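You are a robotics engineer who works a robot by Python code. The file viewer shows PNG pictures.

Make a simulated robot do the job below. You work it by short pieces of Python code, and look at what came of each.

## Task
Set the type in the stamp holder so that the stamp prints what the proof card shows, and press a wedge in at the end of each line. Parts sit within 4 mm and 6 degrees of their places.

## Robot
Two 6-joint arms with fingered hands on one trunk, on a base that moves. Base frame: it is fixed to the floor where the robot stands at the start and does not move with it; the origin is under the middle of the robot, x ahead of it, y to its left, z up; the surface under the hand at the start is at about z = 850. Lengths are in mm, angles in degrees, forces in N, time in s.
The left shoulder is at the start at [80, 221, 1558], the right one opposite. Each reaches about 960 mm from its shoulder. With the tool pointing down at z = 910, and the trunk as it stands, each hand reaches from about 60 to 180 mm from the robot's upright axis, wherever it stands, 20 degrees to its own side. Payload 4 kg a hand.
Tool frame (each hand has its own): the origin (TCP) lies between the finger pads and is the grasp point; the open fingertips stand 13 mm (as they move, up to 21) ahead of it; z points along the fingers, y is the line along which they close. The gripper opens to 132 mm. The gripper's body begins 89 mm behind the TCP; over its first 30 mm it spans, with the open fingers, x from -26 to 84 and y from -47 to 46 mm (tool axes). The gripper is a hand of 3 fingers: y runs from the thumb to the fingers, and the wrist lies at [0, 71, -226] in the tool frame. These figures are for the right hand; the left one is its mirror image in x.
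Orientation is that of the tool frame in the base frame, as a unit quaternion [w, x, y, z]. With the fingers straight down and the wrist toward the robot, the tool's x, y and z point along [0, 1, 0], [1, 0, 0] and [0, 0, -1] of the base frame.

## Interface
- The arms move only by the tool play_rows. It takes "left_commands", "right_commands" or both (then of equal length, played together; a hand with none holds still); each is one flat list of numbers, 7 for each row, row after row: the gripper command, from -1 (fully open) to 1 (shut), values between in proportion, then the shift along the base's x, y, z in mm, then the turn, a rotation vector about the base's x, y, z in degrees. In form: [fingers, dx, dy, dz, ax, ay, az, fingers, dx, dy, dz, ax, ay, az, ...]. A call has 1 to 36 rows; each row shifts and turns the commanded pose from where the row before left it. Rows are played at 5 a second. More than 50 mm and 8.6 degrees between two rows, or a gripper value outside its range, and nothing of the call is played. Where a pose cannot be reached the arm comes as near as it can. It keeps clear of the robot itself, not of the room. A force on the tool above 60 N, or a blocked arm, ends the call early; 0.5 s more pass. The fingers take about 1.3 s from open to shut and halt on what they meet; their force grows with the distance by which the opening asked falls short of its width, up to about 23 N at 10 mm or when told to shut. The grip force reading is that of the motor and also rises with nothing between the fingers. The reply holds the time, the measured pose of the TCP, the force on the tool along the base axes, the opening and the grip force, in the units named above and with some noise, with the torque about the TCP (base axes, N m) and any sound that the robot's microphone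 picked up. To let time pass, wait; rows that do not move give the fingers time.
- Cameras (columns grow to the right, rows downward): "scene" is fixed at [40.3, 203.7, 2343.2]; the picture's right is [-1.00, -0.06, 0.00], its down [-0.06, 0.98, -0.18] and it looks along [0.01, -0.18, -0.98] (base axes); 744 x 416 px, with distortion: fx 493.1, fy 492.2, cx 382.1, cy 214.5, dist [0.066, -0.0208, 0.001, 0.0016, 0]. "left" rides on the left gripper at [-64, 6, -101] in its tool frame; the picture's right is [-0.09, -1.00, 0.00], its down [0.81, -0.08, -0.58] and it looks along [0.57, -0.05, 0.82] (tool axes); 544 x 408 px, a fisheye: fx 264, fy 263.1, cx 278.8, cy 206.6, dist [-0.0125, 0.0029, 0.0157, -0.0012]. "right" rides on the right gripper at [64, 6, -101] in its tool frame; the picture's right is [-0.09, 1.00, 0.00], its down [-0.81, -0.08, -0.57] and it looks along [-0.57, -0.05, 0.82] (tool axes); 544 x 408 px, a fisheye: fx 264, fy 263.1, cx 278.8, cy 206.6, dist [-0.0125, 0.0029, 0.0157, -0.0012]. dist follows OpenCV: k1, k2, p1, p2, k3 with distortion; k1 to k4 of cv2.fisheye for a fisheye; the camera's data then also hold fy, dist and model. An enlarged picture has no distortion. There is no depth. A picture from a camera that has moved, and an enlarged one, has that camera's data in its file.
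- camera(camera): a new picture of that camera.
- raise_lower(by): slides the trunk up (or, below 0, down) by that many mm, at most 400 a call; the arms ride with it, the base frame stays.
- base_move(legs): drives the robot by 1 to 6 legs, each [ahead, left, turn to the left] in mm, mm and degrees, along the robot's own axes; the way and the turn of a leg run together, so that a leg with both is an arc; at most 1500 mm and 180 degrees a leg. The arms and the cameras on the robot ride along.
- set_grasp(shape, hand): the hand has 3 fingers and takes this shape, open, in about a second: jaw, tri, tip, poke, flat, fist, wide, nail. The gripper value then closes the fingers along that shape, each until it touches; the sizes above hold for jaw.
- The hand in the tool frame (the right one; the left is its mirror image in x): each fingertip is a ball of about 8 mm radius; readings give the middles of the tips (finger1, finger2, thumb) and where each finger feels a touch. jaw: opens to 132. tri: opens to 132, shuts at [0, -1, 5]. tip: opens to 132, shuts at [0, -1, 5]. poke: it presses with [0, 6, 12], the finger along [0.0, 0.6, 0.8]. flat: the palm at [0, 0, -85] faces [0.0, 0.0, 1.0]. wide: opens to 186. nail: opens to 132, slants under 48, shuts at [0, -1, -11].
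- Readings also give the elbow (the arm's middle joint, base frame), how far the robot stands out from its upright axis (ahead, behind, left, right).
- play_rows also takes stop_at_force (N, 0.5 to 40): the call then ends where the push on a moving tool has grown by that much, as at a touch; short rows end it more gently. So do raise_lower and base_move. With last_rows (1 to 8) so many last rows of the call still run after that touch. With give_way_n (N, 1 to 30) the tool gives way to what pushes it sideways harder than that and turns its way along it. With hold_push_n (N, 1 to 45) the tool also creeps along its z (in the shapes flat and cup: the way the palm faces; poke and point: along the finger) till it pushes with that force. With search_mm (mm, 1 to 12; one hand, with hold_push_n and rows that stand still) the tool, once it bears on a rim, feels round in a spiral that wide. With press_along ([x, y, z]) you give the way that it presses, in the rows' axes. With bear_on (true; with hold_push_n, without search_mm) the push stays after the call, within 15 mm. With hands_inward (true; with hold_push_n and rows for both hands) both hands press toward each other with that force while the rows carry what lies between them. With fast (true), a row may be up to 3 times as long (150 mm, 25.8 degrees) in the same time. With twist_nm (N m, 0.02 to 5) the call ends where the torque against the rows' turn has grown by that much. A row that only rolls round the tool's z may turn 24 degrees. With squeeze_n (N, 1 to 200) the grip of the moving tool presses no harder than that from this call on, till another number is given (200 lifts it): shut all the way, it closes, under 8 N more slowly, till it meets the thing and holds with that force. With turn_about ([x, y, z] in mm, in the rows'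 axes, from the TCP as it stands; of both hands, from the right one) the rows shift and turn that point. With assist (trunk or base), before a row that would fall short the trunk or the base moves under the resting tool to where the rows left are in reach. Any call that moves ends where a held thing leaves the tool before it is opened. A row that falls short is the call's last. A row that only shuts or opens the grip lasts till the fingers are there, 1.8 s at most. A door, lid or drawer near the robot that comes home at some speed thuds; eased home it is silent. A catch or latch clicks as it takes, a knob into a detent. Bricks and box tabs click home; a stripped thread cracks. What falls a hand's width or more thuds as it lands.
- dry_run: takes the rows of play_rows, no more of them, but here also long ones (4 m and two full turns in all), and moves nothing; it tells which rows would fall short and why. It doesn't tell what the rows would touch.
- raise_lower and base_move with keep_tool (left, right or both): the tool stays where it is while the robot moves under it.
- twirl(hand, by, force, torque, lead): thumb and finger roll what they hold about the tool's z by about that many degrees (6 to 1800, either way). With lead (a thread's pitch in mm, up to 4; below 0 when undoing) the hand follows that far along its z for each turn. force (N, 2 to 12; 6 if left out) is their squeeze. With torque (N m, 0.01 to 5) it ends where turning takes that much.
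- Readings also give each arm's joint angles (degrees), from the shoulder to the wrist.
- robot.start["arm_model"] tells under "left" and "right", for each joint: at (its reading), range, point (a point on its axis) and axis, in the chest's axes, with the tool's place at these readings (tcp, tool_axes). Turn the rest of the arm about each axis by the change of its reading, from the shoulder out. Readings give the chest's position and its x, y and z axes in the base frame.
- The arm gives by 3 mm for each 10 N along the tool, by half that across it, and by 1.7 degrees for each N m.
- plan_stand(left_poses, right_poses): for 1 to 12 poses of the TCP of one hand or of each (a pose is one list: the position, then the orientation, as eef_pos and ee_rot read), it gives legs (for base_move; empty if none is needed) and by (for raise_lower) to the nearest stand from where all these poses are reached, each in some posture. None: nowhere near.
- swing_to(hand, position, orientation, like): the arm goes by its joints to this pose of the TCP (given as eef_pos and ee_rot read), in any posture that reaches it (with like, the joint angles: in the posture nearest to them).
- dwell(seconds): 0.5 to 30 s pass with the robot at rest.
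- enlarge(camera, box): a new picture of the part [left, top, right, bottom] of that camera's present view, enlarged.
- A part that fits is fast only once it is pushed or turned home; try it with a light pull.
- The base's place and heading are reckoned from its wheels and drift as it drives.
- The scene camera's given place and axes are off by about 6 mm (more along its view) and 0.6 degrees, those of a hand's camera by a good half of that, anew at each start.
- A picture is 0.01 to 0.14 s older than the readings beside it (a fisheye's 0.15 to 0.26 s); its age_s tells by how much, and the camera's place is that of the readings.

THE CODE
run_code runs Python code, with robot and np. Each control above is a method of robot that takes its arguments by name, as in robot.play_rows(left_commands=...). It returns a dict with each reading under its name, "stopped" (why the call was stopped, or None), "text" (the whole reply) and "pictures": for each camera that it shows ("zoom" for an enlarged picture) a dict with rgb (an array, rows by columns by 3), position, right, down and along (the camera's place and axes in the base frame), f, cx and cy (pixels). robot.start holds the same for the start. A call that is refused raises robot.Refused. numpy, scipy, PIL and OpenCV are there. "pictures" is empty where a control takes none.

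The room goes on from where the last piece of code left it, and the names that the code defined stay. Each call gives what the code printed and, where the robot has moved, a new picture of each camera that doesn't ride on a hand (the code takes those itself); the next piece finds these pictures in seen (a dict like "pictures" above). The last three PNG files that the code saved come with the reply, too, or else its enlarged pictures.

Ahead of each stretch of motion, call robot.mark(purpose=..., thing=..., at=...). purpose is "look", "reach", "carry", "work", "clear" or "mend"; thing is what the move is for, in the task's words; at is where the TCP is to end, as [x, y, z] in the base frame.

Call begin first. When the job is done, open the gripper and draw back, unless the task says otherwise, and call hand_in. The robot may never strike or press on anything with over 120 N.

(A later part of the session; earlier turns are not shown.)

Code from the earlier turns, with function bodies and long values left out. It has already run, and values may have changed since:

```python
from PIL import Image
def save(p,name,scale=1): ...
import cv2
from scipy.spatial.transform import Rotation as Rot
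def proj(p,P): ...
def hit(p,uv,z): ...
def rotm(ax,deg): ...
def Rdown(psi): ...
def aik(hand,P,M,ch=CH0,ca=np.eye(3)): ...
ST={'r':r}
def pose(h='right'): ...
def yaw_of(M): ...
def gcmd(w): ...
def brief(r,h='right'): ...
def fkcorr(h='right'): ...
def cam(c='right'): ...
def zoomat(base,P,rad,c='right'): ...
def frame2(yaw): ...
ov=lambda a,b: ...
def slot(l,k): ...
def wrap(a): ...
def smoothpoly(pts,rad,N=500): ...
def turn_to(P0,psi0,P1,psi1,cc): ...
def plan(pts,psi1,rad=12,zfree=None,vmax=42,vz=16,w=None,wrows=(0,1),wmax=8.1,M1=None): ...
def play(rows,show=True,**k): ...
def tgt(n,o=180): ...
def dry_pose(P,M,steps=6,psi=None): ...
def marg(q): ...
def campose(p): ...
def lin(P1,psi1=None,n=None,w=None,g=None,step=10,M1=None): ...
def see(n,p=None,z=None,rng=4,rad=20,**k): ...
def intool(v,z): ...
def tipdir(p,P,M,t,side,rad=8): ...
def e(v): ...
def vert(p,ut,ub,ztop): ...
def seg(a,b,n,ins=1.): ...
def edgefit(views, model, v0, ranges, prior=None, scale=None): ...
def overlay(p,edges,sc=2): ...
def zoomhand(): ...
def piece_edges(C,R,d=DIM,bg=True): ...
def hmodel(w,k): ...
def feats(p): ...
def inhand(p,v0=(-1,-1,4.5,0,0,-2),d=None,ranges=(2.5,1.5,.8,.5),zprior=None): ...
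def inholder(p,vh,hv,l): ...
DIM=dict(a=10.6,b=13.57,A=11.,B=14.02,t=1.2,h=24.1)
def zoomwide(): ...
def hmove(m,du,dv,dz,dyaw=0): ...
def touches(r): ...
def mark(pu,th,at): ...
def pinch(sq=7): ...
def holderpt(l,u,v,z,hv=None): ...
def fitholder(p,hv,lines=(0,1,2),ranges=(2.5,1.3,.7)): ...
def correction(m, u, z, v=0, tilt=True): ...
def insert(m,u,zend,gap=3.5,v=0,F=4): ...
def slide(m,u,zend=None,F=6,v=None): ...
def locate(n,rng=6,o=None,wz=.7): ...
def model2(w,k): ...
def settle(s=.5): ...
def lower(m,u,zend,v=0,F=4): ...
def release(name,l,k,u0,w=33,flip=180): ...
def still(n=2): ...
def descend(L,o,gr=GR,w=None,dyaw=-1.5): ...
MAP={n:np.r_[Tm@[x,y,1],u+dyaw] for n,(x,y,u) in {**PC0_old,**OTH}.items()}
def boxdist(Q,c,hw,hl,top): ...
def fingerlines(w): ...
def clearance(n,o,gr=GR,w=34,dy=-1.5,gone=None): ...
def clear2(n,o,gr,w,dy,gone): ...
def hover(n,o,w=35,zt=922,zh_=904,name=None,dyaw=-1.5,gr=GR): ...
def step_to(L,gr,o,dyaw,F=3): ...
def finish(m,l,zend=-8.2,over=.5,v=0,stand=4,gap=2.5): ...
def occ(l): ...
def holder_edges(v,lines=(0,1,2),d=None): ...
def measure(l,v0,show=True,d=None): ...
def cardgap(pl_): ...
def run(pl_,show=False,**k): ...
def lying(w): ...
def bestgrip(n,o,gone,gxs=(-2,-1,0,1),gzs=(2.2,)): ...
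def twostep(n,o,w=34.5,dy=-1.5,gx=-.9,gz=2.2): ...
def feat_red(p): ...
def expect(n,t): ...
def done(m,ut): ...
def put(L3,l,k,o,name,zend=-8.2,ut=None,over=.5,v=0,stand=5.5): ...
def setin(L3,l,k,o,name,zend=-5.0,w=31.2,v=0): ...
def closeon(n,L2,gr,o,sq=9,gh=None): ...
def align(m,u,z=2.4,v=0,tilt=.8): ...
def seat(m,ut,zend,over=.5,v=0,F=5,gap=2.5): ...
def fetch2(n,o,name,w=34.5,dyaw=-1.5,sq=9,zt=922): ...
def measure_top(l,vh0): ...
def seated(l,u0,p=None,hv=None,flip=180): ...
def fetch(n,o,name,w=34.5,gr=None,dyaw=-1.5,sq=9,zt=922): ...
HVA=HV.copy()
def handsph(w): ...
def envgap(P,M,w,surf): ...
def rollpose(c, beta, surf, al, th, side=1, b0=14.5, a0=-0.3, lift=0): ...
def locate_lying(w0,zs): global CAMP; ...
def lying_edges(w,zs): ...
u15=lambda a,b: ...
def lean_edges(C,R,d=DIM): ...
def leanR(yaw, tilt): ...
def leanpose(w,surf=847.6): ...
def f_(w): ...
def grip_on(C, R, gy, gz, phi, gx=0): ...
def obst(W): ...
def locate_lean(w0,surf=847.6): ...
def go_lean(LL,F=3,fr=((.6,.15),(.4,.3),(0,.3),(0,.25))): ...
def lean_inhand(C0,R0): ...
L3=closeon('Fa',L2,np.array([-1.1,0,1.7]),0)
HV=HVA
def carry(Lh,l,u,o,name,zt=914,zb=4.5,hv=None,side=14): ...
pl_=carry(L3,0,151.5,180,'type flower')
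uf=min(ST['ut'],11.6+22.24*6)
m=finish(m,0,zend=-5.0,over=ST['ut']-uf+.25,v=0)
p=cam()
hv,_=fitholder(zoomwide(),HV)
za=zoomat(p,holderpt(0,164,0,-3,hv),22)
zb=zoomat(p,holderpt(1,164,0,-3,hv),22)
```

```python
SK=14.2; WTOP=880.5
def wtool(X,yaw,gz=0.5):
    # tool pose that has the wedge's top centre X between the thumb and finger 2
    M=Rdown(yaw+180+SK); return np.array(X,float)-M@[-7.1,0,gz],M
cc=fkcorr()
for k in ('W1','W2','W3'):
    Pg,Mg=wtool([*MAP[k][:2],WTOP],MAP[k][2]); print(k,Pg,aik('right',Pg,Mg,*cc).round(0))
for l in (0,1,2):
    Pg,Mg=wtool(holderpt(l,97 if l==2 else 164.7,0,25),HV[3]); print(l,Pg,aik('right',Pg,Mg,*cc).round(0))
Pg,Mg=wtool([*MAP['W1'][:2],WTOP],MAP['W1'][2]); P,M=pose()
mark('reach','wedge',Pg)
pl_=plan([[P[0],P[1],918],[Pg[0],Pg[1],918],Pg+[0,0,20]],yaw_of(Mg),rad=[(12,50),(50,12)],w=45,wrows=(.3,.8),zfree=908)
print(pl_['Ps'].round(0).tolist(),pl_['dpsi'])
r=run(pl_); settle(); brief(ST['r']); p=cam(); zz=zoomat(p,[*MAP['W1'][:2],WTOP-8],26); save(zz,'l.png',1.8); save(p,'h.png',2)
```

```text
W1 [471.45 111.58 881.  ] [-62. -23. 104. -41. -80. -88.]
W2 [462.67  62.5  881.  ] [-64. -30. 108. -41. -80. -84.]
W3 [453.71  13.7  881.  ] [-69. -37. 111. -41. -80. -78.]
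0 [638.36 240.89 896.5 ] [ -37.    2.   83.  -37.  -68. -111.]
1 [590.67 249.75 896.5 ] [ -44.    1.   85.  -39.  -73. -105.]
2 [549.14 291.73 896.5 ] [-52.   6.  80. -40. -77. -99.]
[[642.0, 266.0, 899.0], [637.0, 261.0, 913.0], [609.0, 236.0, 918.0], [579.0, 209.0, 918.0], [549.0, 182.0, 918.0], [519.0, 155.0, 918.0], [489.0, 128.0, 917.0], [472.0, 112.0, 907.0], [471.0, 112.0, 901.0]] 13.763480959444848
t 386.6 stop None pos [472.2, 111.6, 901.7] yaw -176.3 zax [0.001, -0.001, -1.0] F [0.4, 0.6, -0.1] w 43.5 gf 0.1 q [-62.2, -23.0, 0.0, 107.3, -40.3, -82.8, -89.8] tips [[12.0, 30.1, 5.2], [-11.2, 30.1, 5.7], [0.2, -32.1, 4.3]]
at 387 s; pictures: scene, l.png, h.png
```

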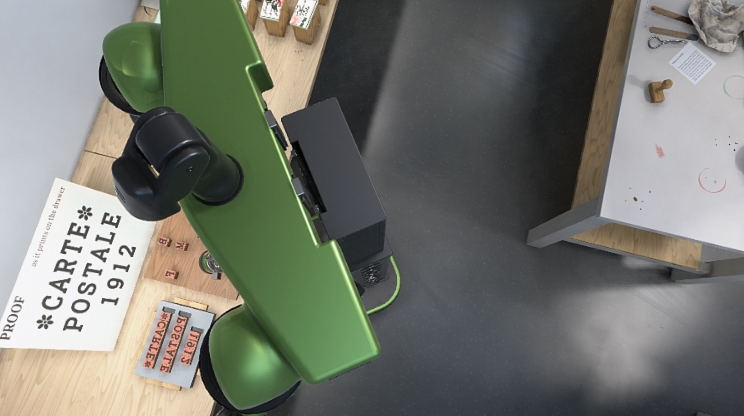

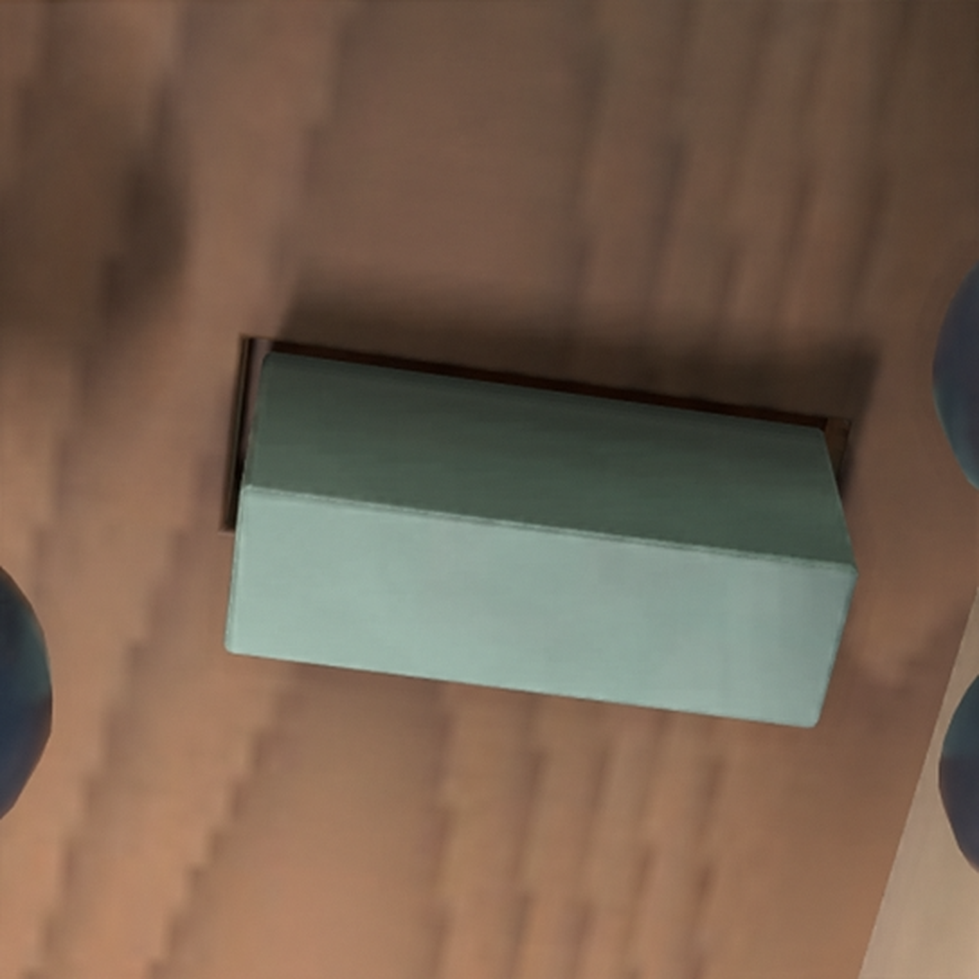

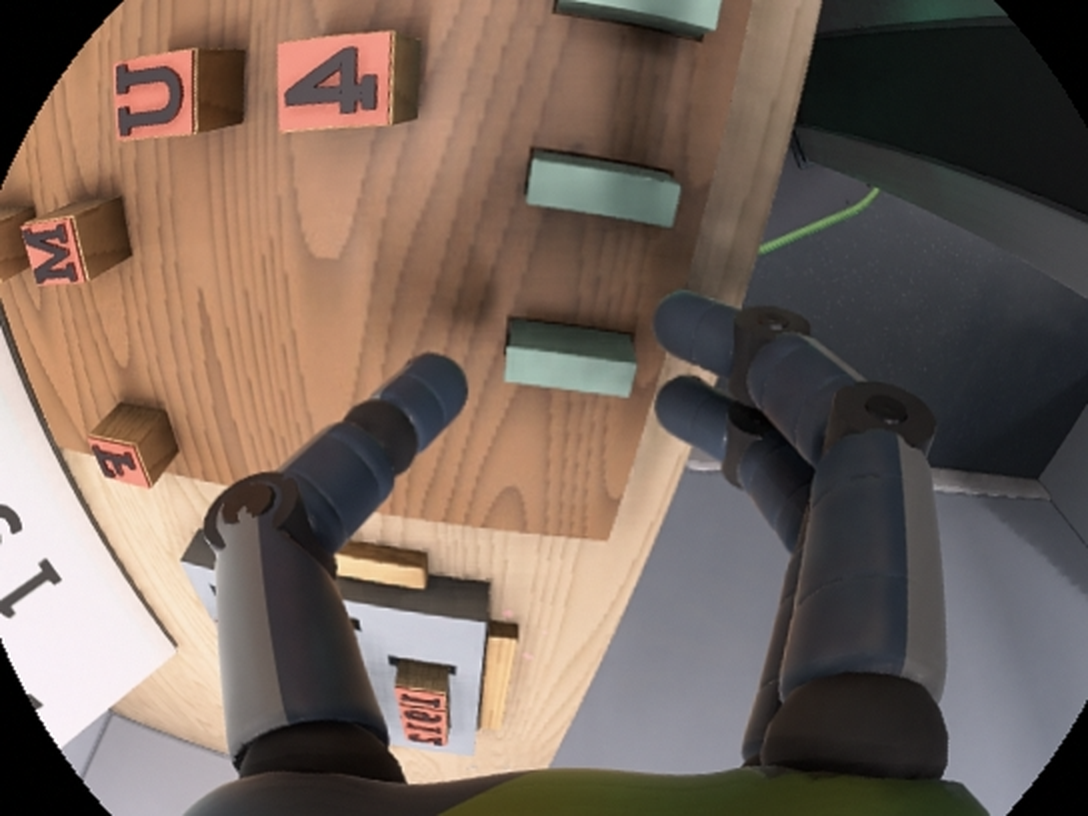

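```python
u18=lambda a,b:(np.array([a,b])+.5)/1.8-.5
B=frame2(-10.4); O=np.array([*MAP['W1'][:2],0])
def uv(a,b,z,q=zz): return ((hit(q,u18(a,b),z)[0]-O)@B.T).round(2)
for z in (878.5,880.5,882.5): print('top',z,uv(243,486,z),uv(857,570,z),uv(816,726,z),uv(226,651,z))
for z in (850,853,856,859.3): print('foot',z,uv(264,351,z),uv(824,429,z))
for z in (859.3,860.5): print('rim',z,uv(240,336,z),uv(850,420,z),uv(222,530,z))
for z in (850,853,856): print('floor',z,uv(251,338,z),uv(235,530,z))
print((zz['position']-O)@B.T,zz['position'])
z2=zoomat(p,[*MAP['W2'][:2],WTOP-8],26); save(z2,'z2.png',1.8)
z3=zoomat(p,[MAP['W1'][0]+18,MAP['W1'][1]-6,862],9); save(z3,'z3.png',1.5)
```

```text
top 878.5 [ 4.16 14.94] [  4.17 -20.07] [ -6.53 -20.22] [-6.69 14.84]
top 880.5 [ 5.23 14.89] [  5.24 -19.55] [ -5.28 -19.69] [-5.44 14.79]
top 882.5 [ 6.3  14.85] [  6.31 -19.03] [ -4.04 -19.17] [-4.2  14.75]
foot 850 [-0.93 15.22] [ -0.82 -22.7 ]
foot 853 [ 0.47 15.16] [  0.58 -22.01]
foot 856 [ 1.88 15.1 ] [  1.99 -21.32]
foot 859.3 [ 3.43 15.03] [  3.53 -20.56]
rim 859.3 [ 4.2 16.6] [  4.4  -22.04] [-9.53 16.41]
rim 860.5 [ 4.76 16.57] [  4.95 -21.75] [-8.86 16.37]
floor 850 [-0.14 16.17] [-14.6  15.8]
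floor 853 [ 1.25 16.09] [-12.92  15.73]
floor 856 [ 2.64 16.01] [-11.25  15.65]
[70.23 12.1 ] [ 470.2   47.4 1001.8]
at 387 s; pictures: z2.png, z3.png
```

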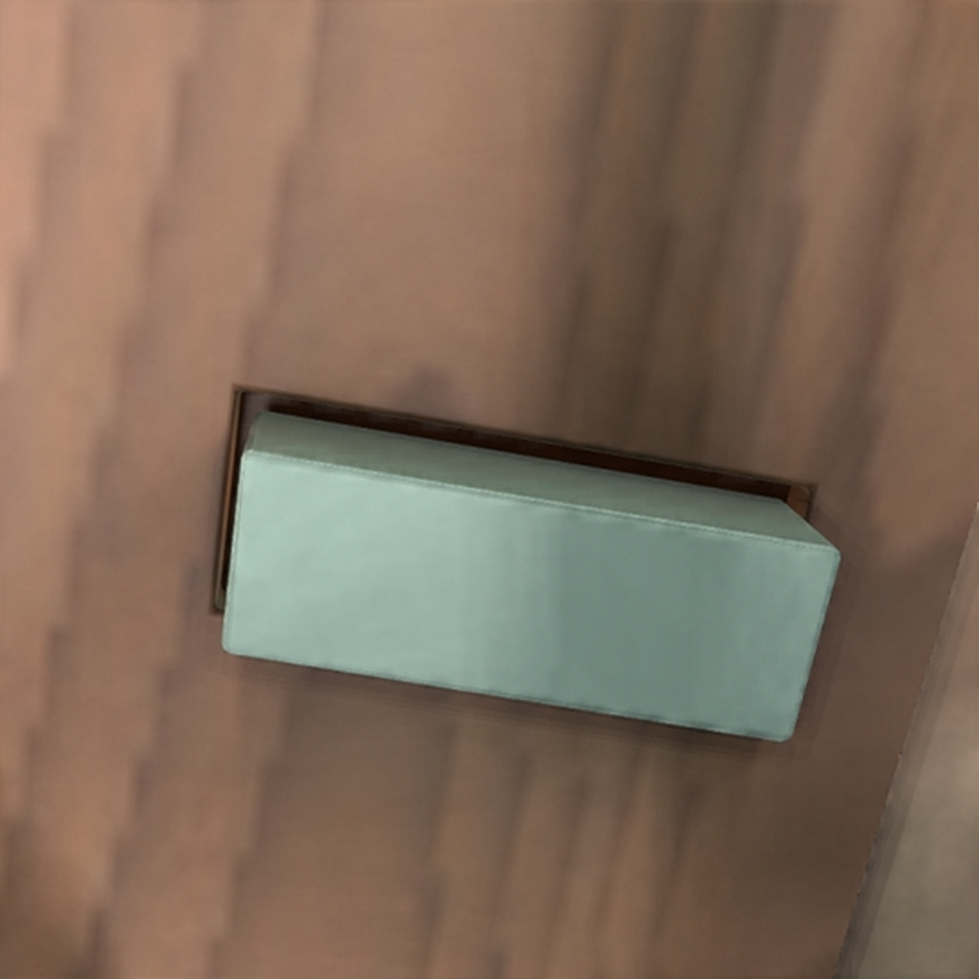

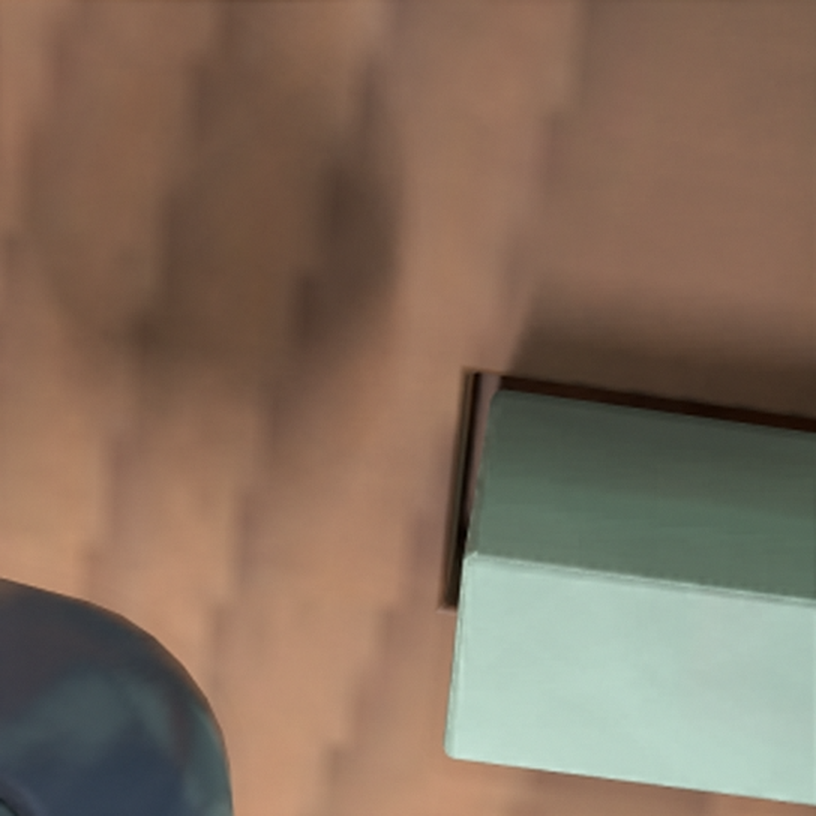

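```python
print('rim2',uv(234,385,859.3,z2),uv(818,485,859.3,z2),uv(211,613,859.3,z2))
for z in (874,876,878,880): print('top2',z,uv(243,451,z,z2),uv(841,549,z,z2),uv(791,741,z,z2),uv(222,651,z,z2))
for z in (856,859.3,862): print('foot2',z,uv(262,410,z,z2),uv(787,499,z,z2))
for z in (874,876,878): print('top1',z,uv(243,486,z),uv(857,570,z),uv(816,726,z),uv(226,651,z))
z4=zoomat(p,[MAP['W2'][0]-20,MAP['W2'][1]+2,860],8); 
im=np.clip((z4['rgb']/255.)**.5*255,0,255).astype(np.uint8); Image.fromarray(im).resize((900,int(900*im.shape[0]/im.shape[1]))).save('z4.png')
im=np.clip((z2['rgb']/255.)**.45*255,0,255).astype(np.uint8); Image.fromarray(im).resize((980,980)).save('z2.png')
```

```text
rim2 [54.91 16.74] [ 55.07 -22.17] [41.06 16.63]
top2 874 [53.19 15.32] [ 53.48 -21.03] [ 42.17 -21.23] [41.98 15.23]
top2 876 [53.45 15.27] [ 53.75 -20.51] [ 42.61 -20.71] [42.42 15.18]
top2 878 [53.72 15.22] [ 54.01 -19.99] [ 43.05 -20.19] [42.87 15.13]
top2 880 [53.99 15.17] [ 54.27 -19.47] [ 43.49 -19.66] [43.31 15.08]
foot2 856 [53.39 14.83] [ 53.57 -21.13]
foot2 859.3 [53.77 14.77] [ 53.95 -20.38]
foot2 862 [54.08 14.72] [ 54.25 -19.76]
top1 874 [ 1.75 15.04] [  1.76 -21.25] [ -9.33 -21.4 ] [-9.5  14.94]
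top1 876 [ 2.82 15.  ] [  2.83 -20.73] [ -8.08 -20.87] [-8.25 14.89]
top1 878 [ 3.89 14.95] [  3.9  -20.21] [ -6.84 -20.35] [-7.   14.85]
at 387 s; pictures: z4.png, z2.png
```

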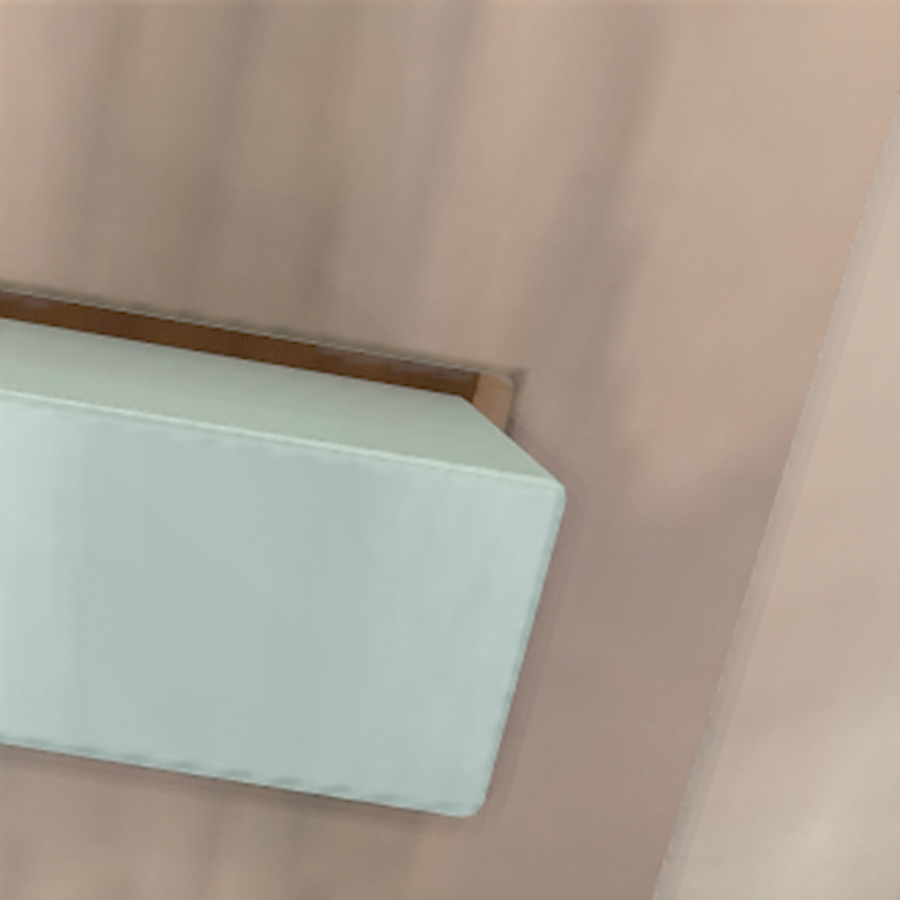

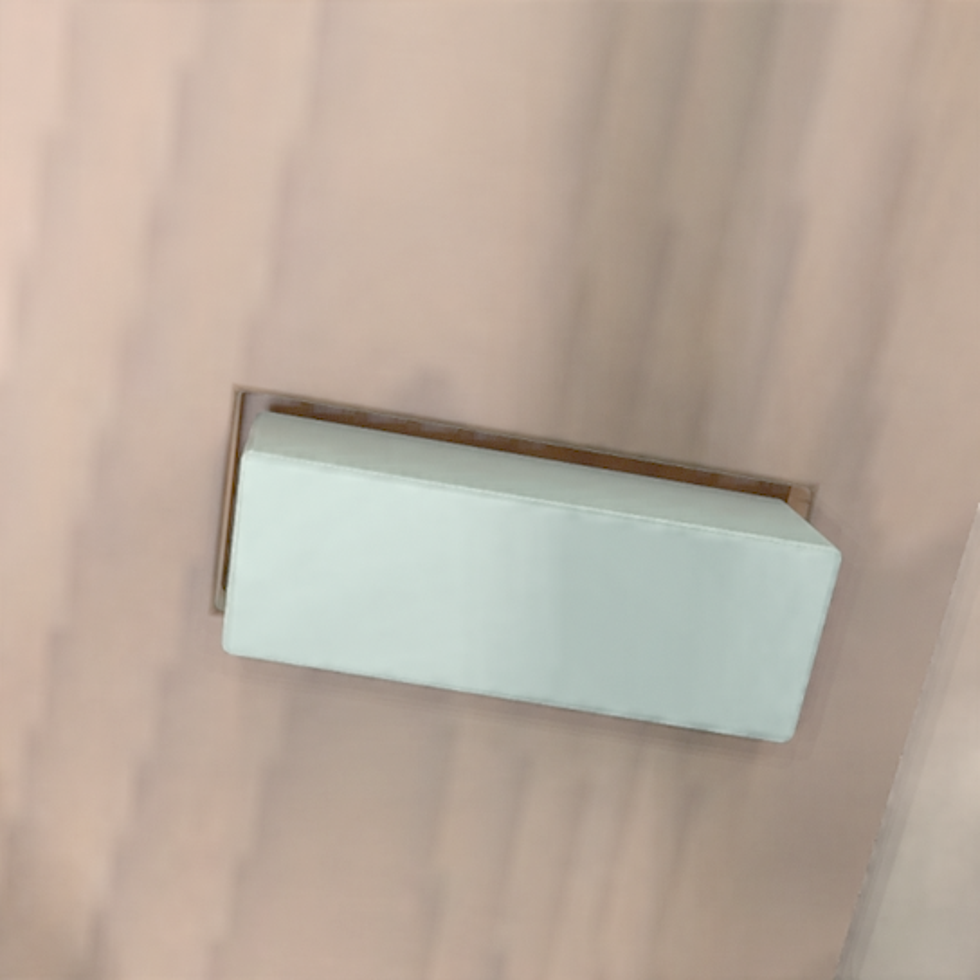

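```python
WD=dict(a=5.45,b=17.63,s=17.5); WTOP=877.5
def wedge_edges(C,R,side=True,ends=True):
    a,b,s_=WD['a'],WD['b'],WD['s']
    L=[(seg([-a,-b,.15],[-a,b,.15],16,2),[-1,0,0],'green',1,.04),(seg([a-.2,-b,.1],[a-.2,b,.1],16,2),[1,0,0],'lum',1,.04)]
    if ends: L+=[(seg([-a,b,.2],[a,b,.2],8),[0,1,0],'green',1,.04),(seg([-a,-b,.2],[a,-b,.2],8),[0,-1,0],'green',1,.04)]
    if side: L+=[(seg([a-.15,b,1],[a-.15,b,s_-1],10),[0,1,0],'green',1,.03),(seg([a-.15,-b,1],[a-.15,-b,s_-1],10),[0,-1,0],'green',1,.03)]
    return [(C+Q@R.T,R@np.array(N,float),f,sg,th) for Q,N,f,sg,th in L]
def wlocate(X0,yaw0,rng=(4,2,1,.5),wz=.05):
    p=cam(); zz=zoomat(p,np.array(X0)-[0,0,8],26); P,M=campose(zz)
    w,info=edgefit([zz],lambda w,k:wedge_edges(w[:3],Rdown(w[3]+180)),[*X0,yaw0],rng,prior=lambda w:np.full(3,(w[2]-X0[2])*wz))
    Image.fromarray(overlay(zz,wedge_edges(w[:3],Rdown(w[3]+180)),1)).save('l.png'); t=M.T@(w[:3]-P)
    print('wedge',w,round(info['med'],3),info['cnt'],'in tool',t,'skew',round(wrap(yaw_of(M)-w[3]-180),1)); return dict(X=w[:3],yaw=w[3],P=P,M=M,t=t,zz=zz)
def wdescend(L,gz=2.0,w=None,F=3,fr=((.6,.15),(.4,.3),(0,.3),(0,.25))):
    Pg,Mg=wtool(L['X'],L['yaw'],gz); d=Pg-L['P']; rv=np.degrees(Rot.from_matrix(Mg@L['M'].T).as_rotvec()); rows=[]
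    for fx,fz in fr: rows+=[ST['g'] if w is None else gcmd(w),d[0]*fx,d[1]*fx,d[2]*fz,*(rv*fx)]
    r=play(rows,stop_at_force=F,show=False); print(r['stopped'],r['right_contact_force'],touches(r)); settle()
L=wlocate(np.array([468.3,121,WTOP]),-10.4)
assert abs(L['X'][2]-WTOP)<2
wdescend(L,gz=2.5); L=wlocate(L['X'],L['yaw'],(2.5,1.2,.6)); brief(ST['r'])
```

```text
wedge [468.67 120.31 878.7  -10.49] 0.037 [16, 16, 8, 8, 10, 10] in tool [-8.82  2.   21.67] skew 14.3
None [-0.6, 0.3, 0.1] []
wedge [469.47 118.98 877.61 -10.57] 0.045 [16, 16, 8, 8, 10, 10] in tool [-7.39 -1.1   2.57] skew 14.2
t 388.4 stop None pos [469.0, 112.2, 881.4] yaw -176.3 zax [0.001, -0.001, -1.0] F [-0.3, 0.9, -0.2] w 43.5 gf 0.0 q [-63.0, -22.2, 0.0, 103.5, -40.6, -81.0, -87.2] tips [[12.0, 30.1, 5.2], [-11.2, 30.1, 5.7], [0.2, -32.1, 4.3]]
at 388 s; pictures: scene, l.png
```

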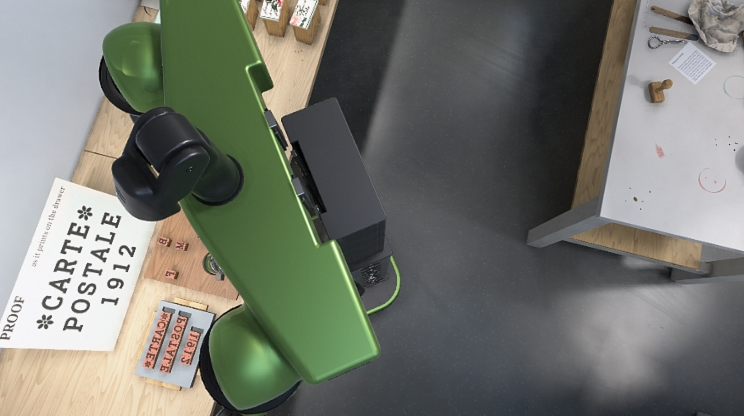

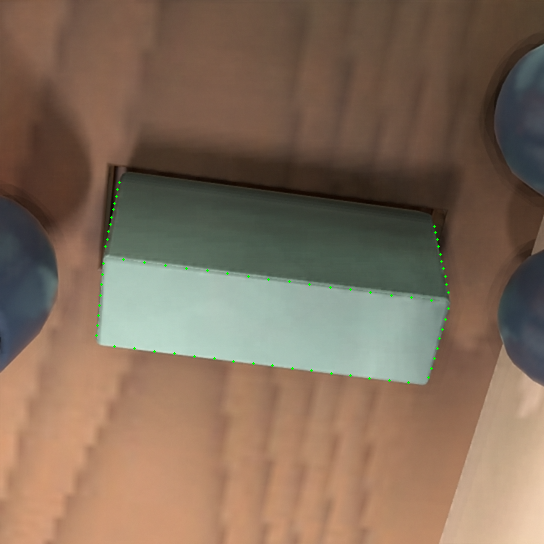

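```python
GW=gcmd(26.5)
r=play([gcmd(38),0,0,-.6,0,0,0]+[GW,0,0,0,0,0,0]*3,squeeze_n=7); print(touches(r)); r=settle(); print(r['right_grip_width'],r['right_grasp_force'],r['right_fingertips'],touches(r))
L=wlocate(L['X'],L['yaw'],(2.5,1.2,.6))
```

```text
t 390.2 stop None pos [469.4, 112.5, 881.2] yaw -176.3 zax [0.0, -0.0, -1.0] F [-0.7, 0.4, -0.4] w 30.3 gf 7.2 q [-62.9, -22.1, 0.0, 103.4, -40.6, -80.9, -87.3] tips [[12.3, 16.5, 3.5], [-12.2, 24.2, 3.9], [-0.3, -23.2, 3.6]]
['right_touch: [-, [-10.4, 17.6, 4.8], [-2.0, -15.9, 2.6]]']
30.1 7.5 [[11.7, 16.8, 4.0], [-12.2, 24.2, 3.9], [-0.3, -23.2, 3.6]] ['right_touch: [-, [-10.0, 17.7, 4.6], [-1.7, -16.5, 3.5]]']
wedge [468.11 118.94 878.05 -10.59] 0.064 [16, 16, 2, 1, 5, 8] in tool [-7.15  0.66  1.93] skew 14.2
at 391 s; pictures: scene, l.png
```

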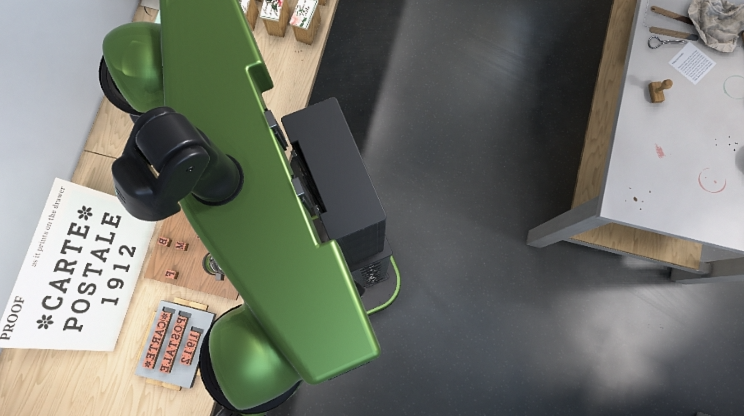

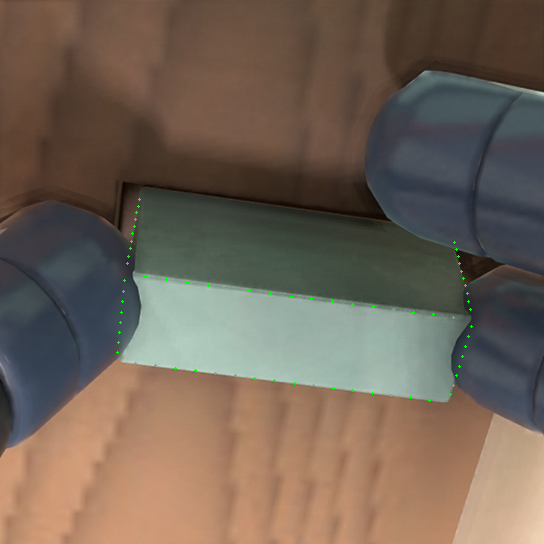

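```python
Pg,Mg=wtool(holderpt(0,164.7,0,11),HV[3],2); mark('carry','wedge',Pg)
r=play([GW,0,0,4,0,0,0,GW,0,0,7,0,0,0,GW,0,0,8,0,0,0,GW,0,0,5,0,0,0]); r=settle(); print(r['right_grip_width'],r['right_grasp_force'],touches(r))
P,M=pose(); L=wlocate(P+M@L['t'],L['yaw'],(2.5,1.2,.6)); save(L['zz'],'z.png',1.8)
```

```text
t 392.1 stop None pos [469.0, 112.9, 903.6] yaw -176.3 zax [0.001, -0.001, -1.0] F [-0.5, 0.6, 0.5] w 30.1 gf 6.8 q [-63.0, -22.9, 0.0, 107.9, -40.2, -83.8, -89.7] tips [[11.7, 16.8, 4.0], [-12.2, 24.2, 3.9], [-0.3, -23.2, 3.6]]
30.1 7.3 ['right_touch: [-, [-9.6, 18.0, 4.8], [-2.2, -15.6, 2.8]]']
wedge [468.32 119.15 902.35 -10.49] 0.082 [16, 16, 2, 1, 7, 8] in tool [-7.22  0.62  2.19] skew 14.2
at 393 s; pictures: scene, l.png, z.png
```

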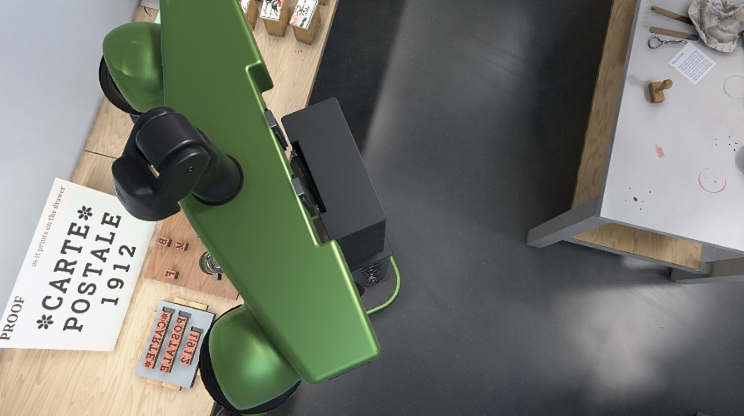

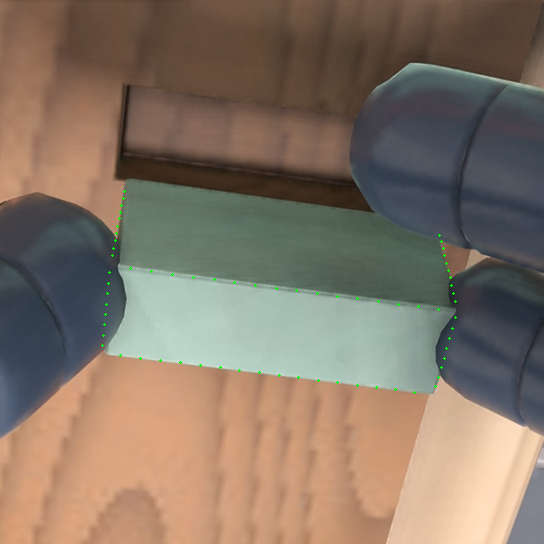

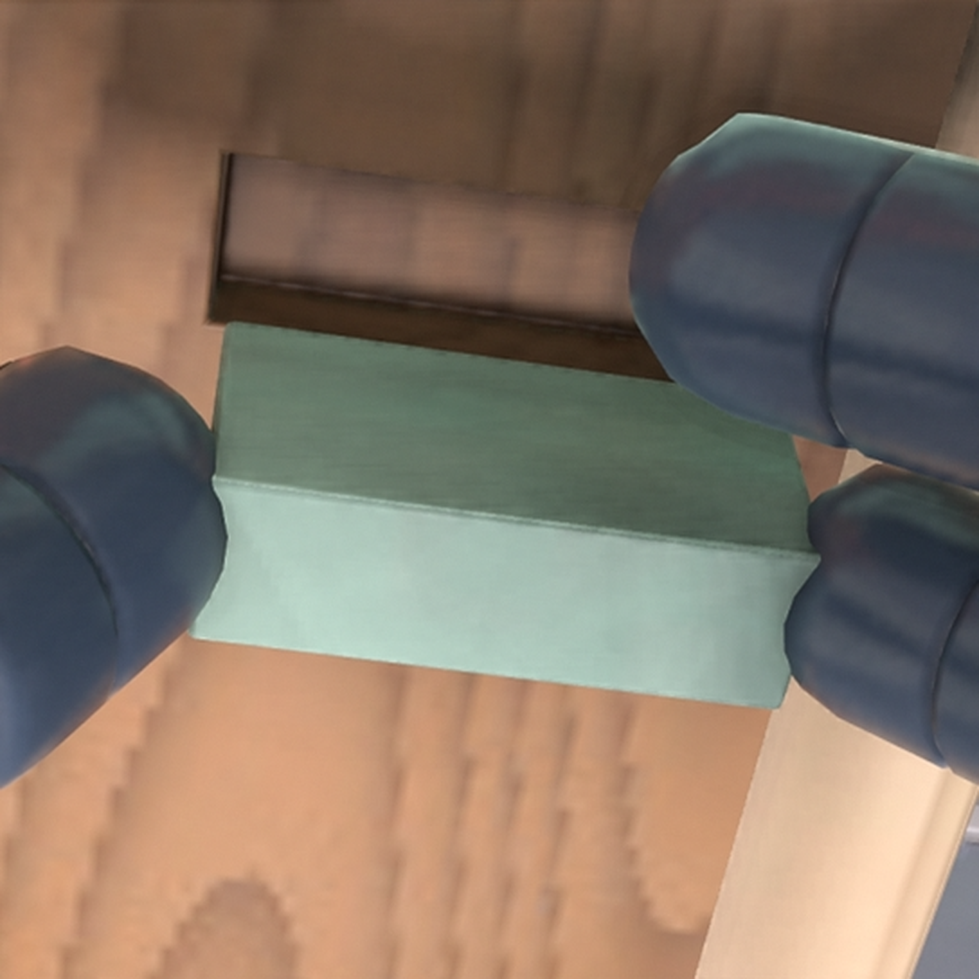

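```python
zz=L['zz']
for z in (861,): print('rim',uv(221,150,z,zz),uv(205,322,z,zz))
for z in (851,853,855,857): print('floor',z,uv(232,153,z,zz),uv(220,278,z,zz),uv(632,329,z,zz))
print((zz['position']-O)@B.T,zz['position'])
ps=cam('left'); save(ps,'lc.png',1.5); print(ps['position'],ps['along'],proj(ps,L['X']))
```

```text
rim [ 6.44 17.53] [-7.12 17.5 ]
floor 851 [ 1.91 17.22] [-8.5  17.19] [ -7.99 -15.13]
floor 853 [ 2.79 17.13] [-7.48 17.1 ] [ -6.98 -14.81]
floor 855 [ 3.68 17.03] [-6.46 17.01] [ -5.97 -14.48]
floor 857 [ 4.56 16.94] [-5.44 16.91] [ -4.96 -14.16]
[70.41 10.  ] [ 468.1   47.6 1005.9]
[ 394.8  437.  1114.8] [ 0.12  0.79 -0.6 ] [ 801.76 -297.65]
at 393 s; pictures: lc.png
```

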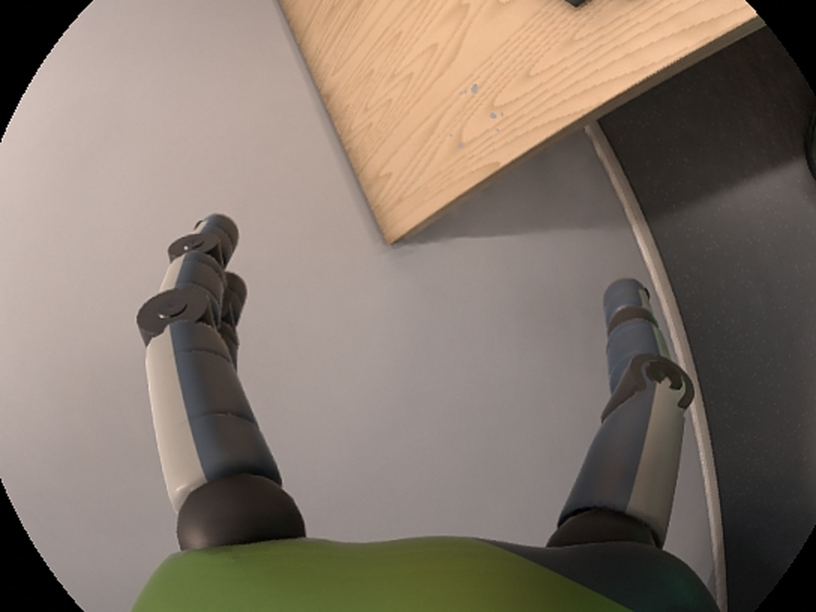

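```python
WH=23.5; WD['s']=17.6
def wedge_edges2(C,R):
    a,b,s_=WD['a'],WD['b'],WD['s']
    L=[(seg([-a,-b,.15],[-a,b,.15],16,3),[-1,0,0],'green',1,.04),(seg([a-.2,-b,.1],[a-.2,b,.1],16,3),[1,0,0],'lum',1,.04),
       (seg([a-.15,b,0],[a-.15,b,12],6),[0,1,0],'green',1,.03),(seg([a-.15,-b,2],[a-.15,-b,s_],10),[0,-1,0],'green',1,.03),(seg([a,-b,s_],[a,b-10,s_],12),[1,0,0],'green',1,.03)]
    return [(C+Q@R.T,R@np.array(N,float),f,sg,th) for Q,N,f,sg,th in L]
def winhand(v0,rng=(2,1,.5)):
    zh=robot.enlarge(camera='right',box=[220,135,340,245])['pictures']['zoom']; P,M=campose(zh)
    Rw=lambda w:rotm([0,0,1],w[3])@rotm([0,1,0],w[4])
    model=lambda w,k:wedge_edges2(P+M@w[:3],M@Rw(w))
    w,info=edgefit([zh],model,v0,rng,prior=lambda w:np.r_[np.full(3,(w[2]-v0[2])*.15),w[4]*.01])
    return w,info,zh,P+M@w[:3],M@Rw(w),model(w,0)
def pocket_u(l): return 97.0 if l==2 else 164.7
def wmeasure(l,v0,lines=(0,1,2)):
    w,i1,zh,C,R,E=winhand(v0); zw=zoomwide(); hv,i2=fitholder(zw,HV,lines); Bm=np.vstack([frame2(hv[3]),[0,0,1]]); Oc=holderpt(l,pocket_u(l),0,0,hv)
    top=Bm@(C-Oc); foot=Bm@(C+R@[0,0,WD['s']]-Oc); dy=wrap(yaw_of(R)-180-hv[3])
    print('in hand',w,round(i1['med'],3),i1['cnt'],'holder',hv[:4],round(i2['med'],3),i2['n'],'| top',top,'shoulder',foot,'yaw',round(dy,2))
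    Image.fromarray(np.hstack([cv2.resize(overlay(zh,E,1),(594,544)),overlay(zw,holder_edges(hv),1)[:544]]) if zw['rgb'].shape[0]>=544 else overlay(zh,E,1)).save('a.png')
    return dict(w=w,hv=hv,top=top,foot=foot,dy=dy,C=C,R=R,P=campose(zh)[0],M=campose(zh)[1],B=Bm,Oc=Oc)
w0,i1,zh,C,R,E=winhand(np.r_[L['t'],SK,0]); print(w0,i1,yaw_of(R),L['yaw']+180); Image.fromarray(overlay(zh,E,1)).save('l.png')
```

```text
[-5.3   1.25 -0.54 14.15 -0.59] {'n': 58, 'med': 0.022408723309342, 'cnt': [16, 16, 2, 8, 12]} 169.53145130064198 169.50714800364653
at 393 s; pictures: l.png
```

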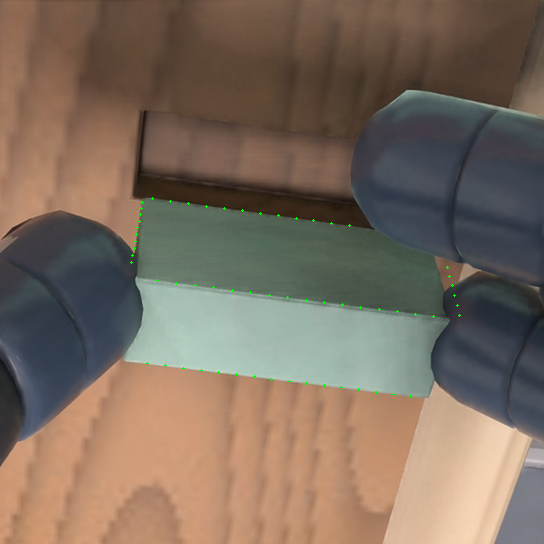

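```python
def wedge_edges2(C,R):
    a,b,s_=WD['a'],WD['b'],WD['s']
    L=[(seg([-a,-b,.15],[-a,b,.15],16,3),[-1,0,0],'green',1,.04),(seg([a-.2,-b,.1],[a-.2,b,.1],16,3),[1,0,0],'lum',1,.04),
       (seg([a-.15,b,5],[a-.15,b,13],6),[0,1,0],'green',1,.03),(seg([a-.15,-b,4],[a-.15,-b,s_],10),[0,-1,0],'green',1,.03),(seg([a,-b,s_],[a,b-10,s_],12),[1,0,0],'green',1,.03)]
    return [(C+Q@R.T,R@np.array(N,float),f,sg,th) for Q,N,f,sg,th in L]
def winhand(v0,rng=(1.2,.7,.45)):
    zh=robot.enlarge(camera='right',box=[220,135,340,245])['pictures']['zoom']; P,M=campose(zh)
    Rw=lambda w:rotm([0,0,1],w[3])@rotm([0,1,0],w[4])
    model=lambda w,k:wedge_edges2(P+M@w[:3],M@Rw(w))
    w,info=edgefit([zh],model,v0,rng,prior=lambda w:np.r_[np.full(12,(w[2]-v0[2])*.15),w[4]*.01])
    return w,info,zh,P+M@w[:3],M@Rw(w),model(w,0)
w0,i1,zh,C,R,E=winhand(np.r_[L['t'],SK,0]); print(w0,i1)
assert abs(w0[2]-2.1)<.7
def wcarry(l,w0,top=27.8,zt=909):
    Mg=Rdown(HV[3]+180+w0[3]); Pg=holderpt(l,pocket_u(l),0,top+.5)-Mg@w0[:3]; P,M=pose(); mark('carry','wedge',Pg-[0,0,10])
    V=Pg+frame2(HV[3])[0]*10; V[2]=zt
    return plan([[P[0],P[1],zt],V,Pg],yaw_of(Mg),rad=[(13,40),(40,8)],vmax=28,vz=10)
pl_=wcarry(0,w0); print(pl_['Ps'].round(0).tolist()); r=run(pl_); print(r['stopped'],r['right_grasp_force']); settle(); m=wmeasure(0,w0)
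```

```text
[-6.95  0.61  2.24 14.51  0.24] {'n': 73, 'med': 0.05226493388299322, 'cnt': [16, 16, 6, 10, 12]}
[[474.0, 116.0, 907.0], [494.0, 130.0, 909.0], [515.0, 145.0, 909.0], [537.0, 161.0, 909.0], [558.0, 176.0, 909.0], [580.0, 191.0, 909.0], [601.0, 206.0, 909.0], [622.0, 221.0, 908.0], [638.0, 237.0, 905.0], [639.0, 241.0, 902.0]]
None 7.2
in hand [  320.63 -1264.85     2.24    14.52     0.  ] 0.0 [0, 0, 0, 0, 0] holder [667.72 410.85 872.43 -10.36] 0.057 44 | top [   8.73 1307.61   24.79] shoulder [   8.79 1307.6     7.19] yaw -0.34
at 396 s; pictures: scene, a.png
```

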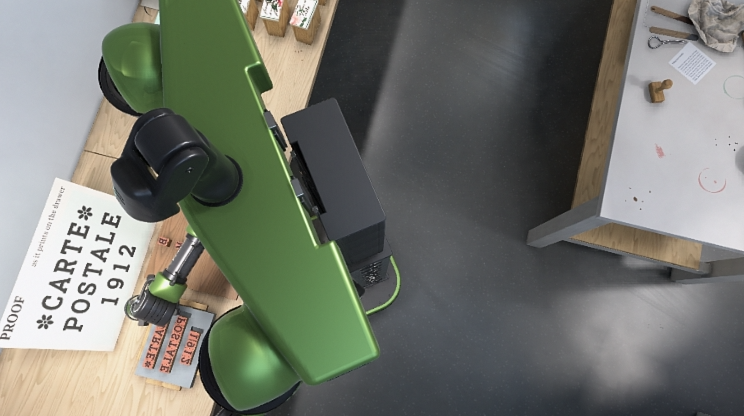

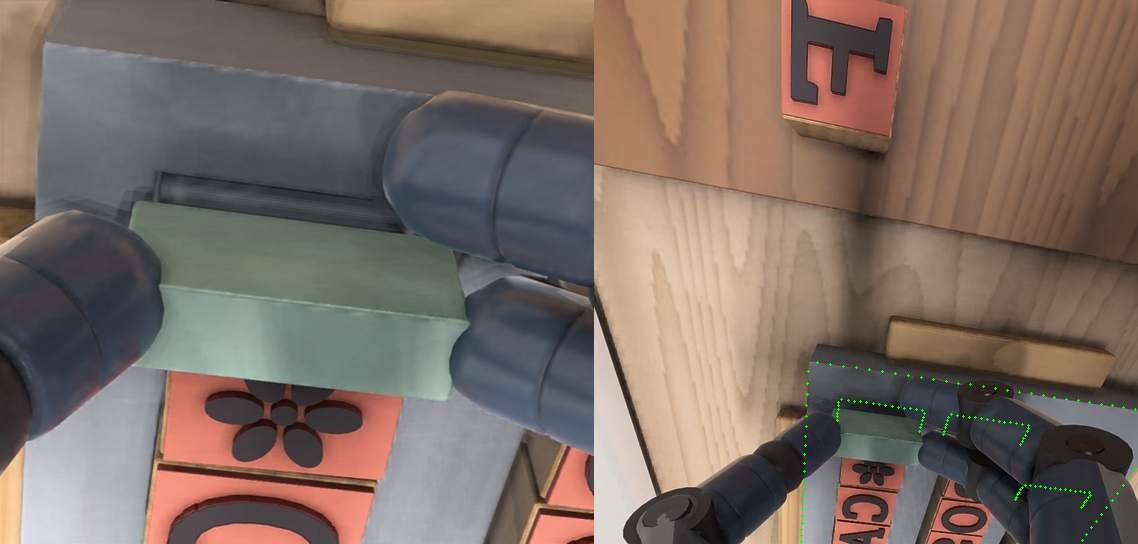

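```python
zh=robot.enlarge(camera='right',box=[220,135,340,245])['pictures']['zoom']; save(zh,'z.png',1.8); print(ST['r']['right_fingertips'],ST['r']['right_grip_width'],ST['r']['right_grasp_force'],touches(ST['r']),ST['r']['right_mean force'],pose()[0])
P,M=campose(zh); Rw=rotm([0,0,1],w0[3]); E=wedge_edges2(P+M@w0[:3],M@Rw); Image.fromarray(overlay(zh,E,2)).save('l.png'); print(zh['rgb'].shape)
```

```text
[[11.7, 16.8, 4.0], [-11.7, 21.4, 4.2], [0.1, -21.8, 3.2]] 29.4 6.4 ['right_touch: [-, [-10.2, 16.3, 4.0], [-1.2, -18.2, 3.1]]'] [0.2, 0.15, -0.41] [639.7 242.  901.8]
(544, 544, 3)
at 396 s; pictures: z.png, l.png
```

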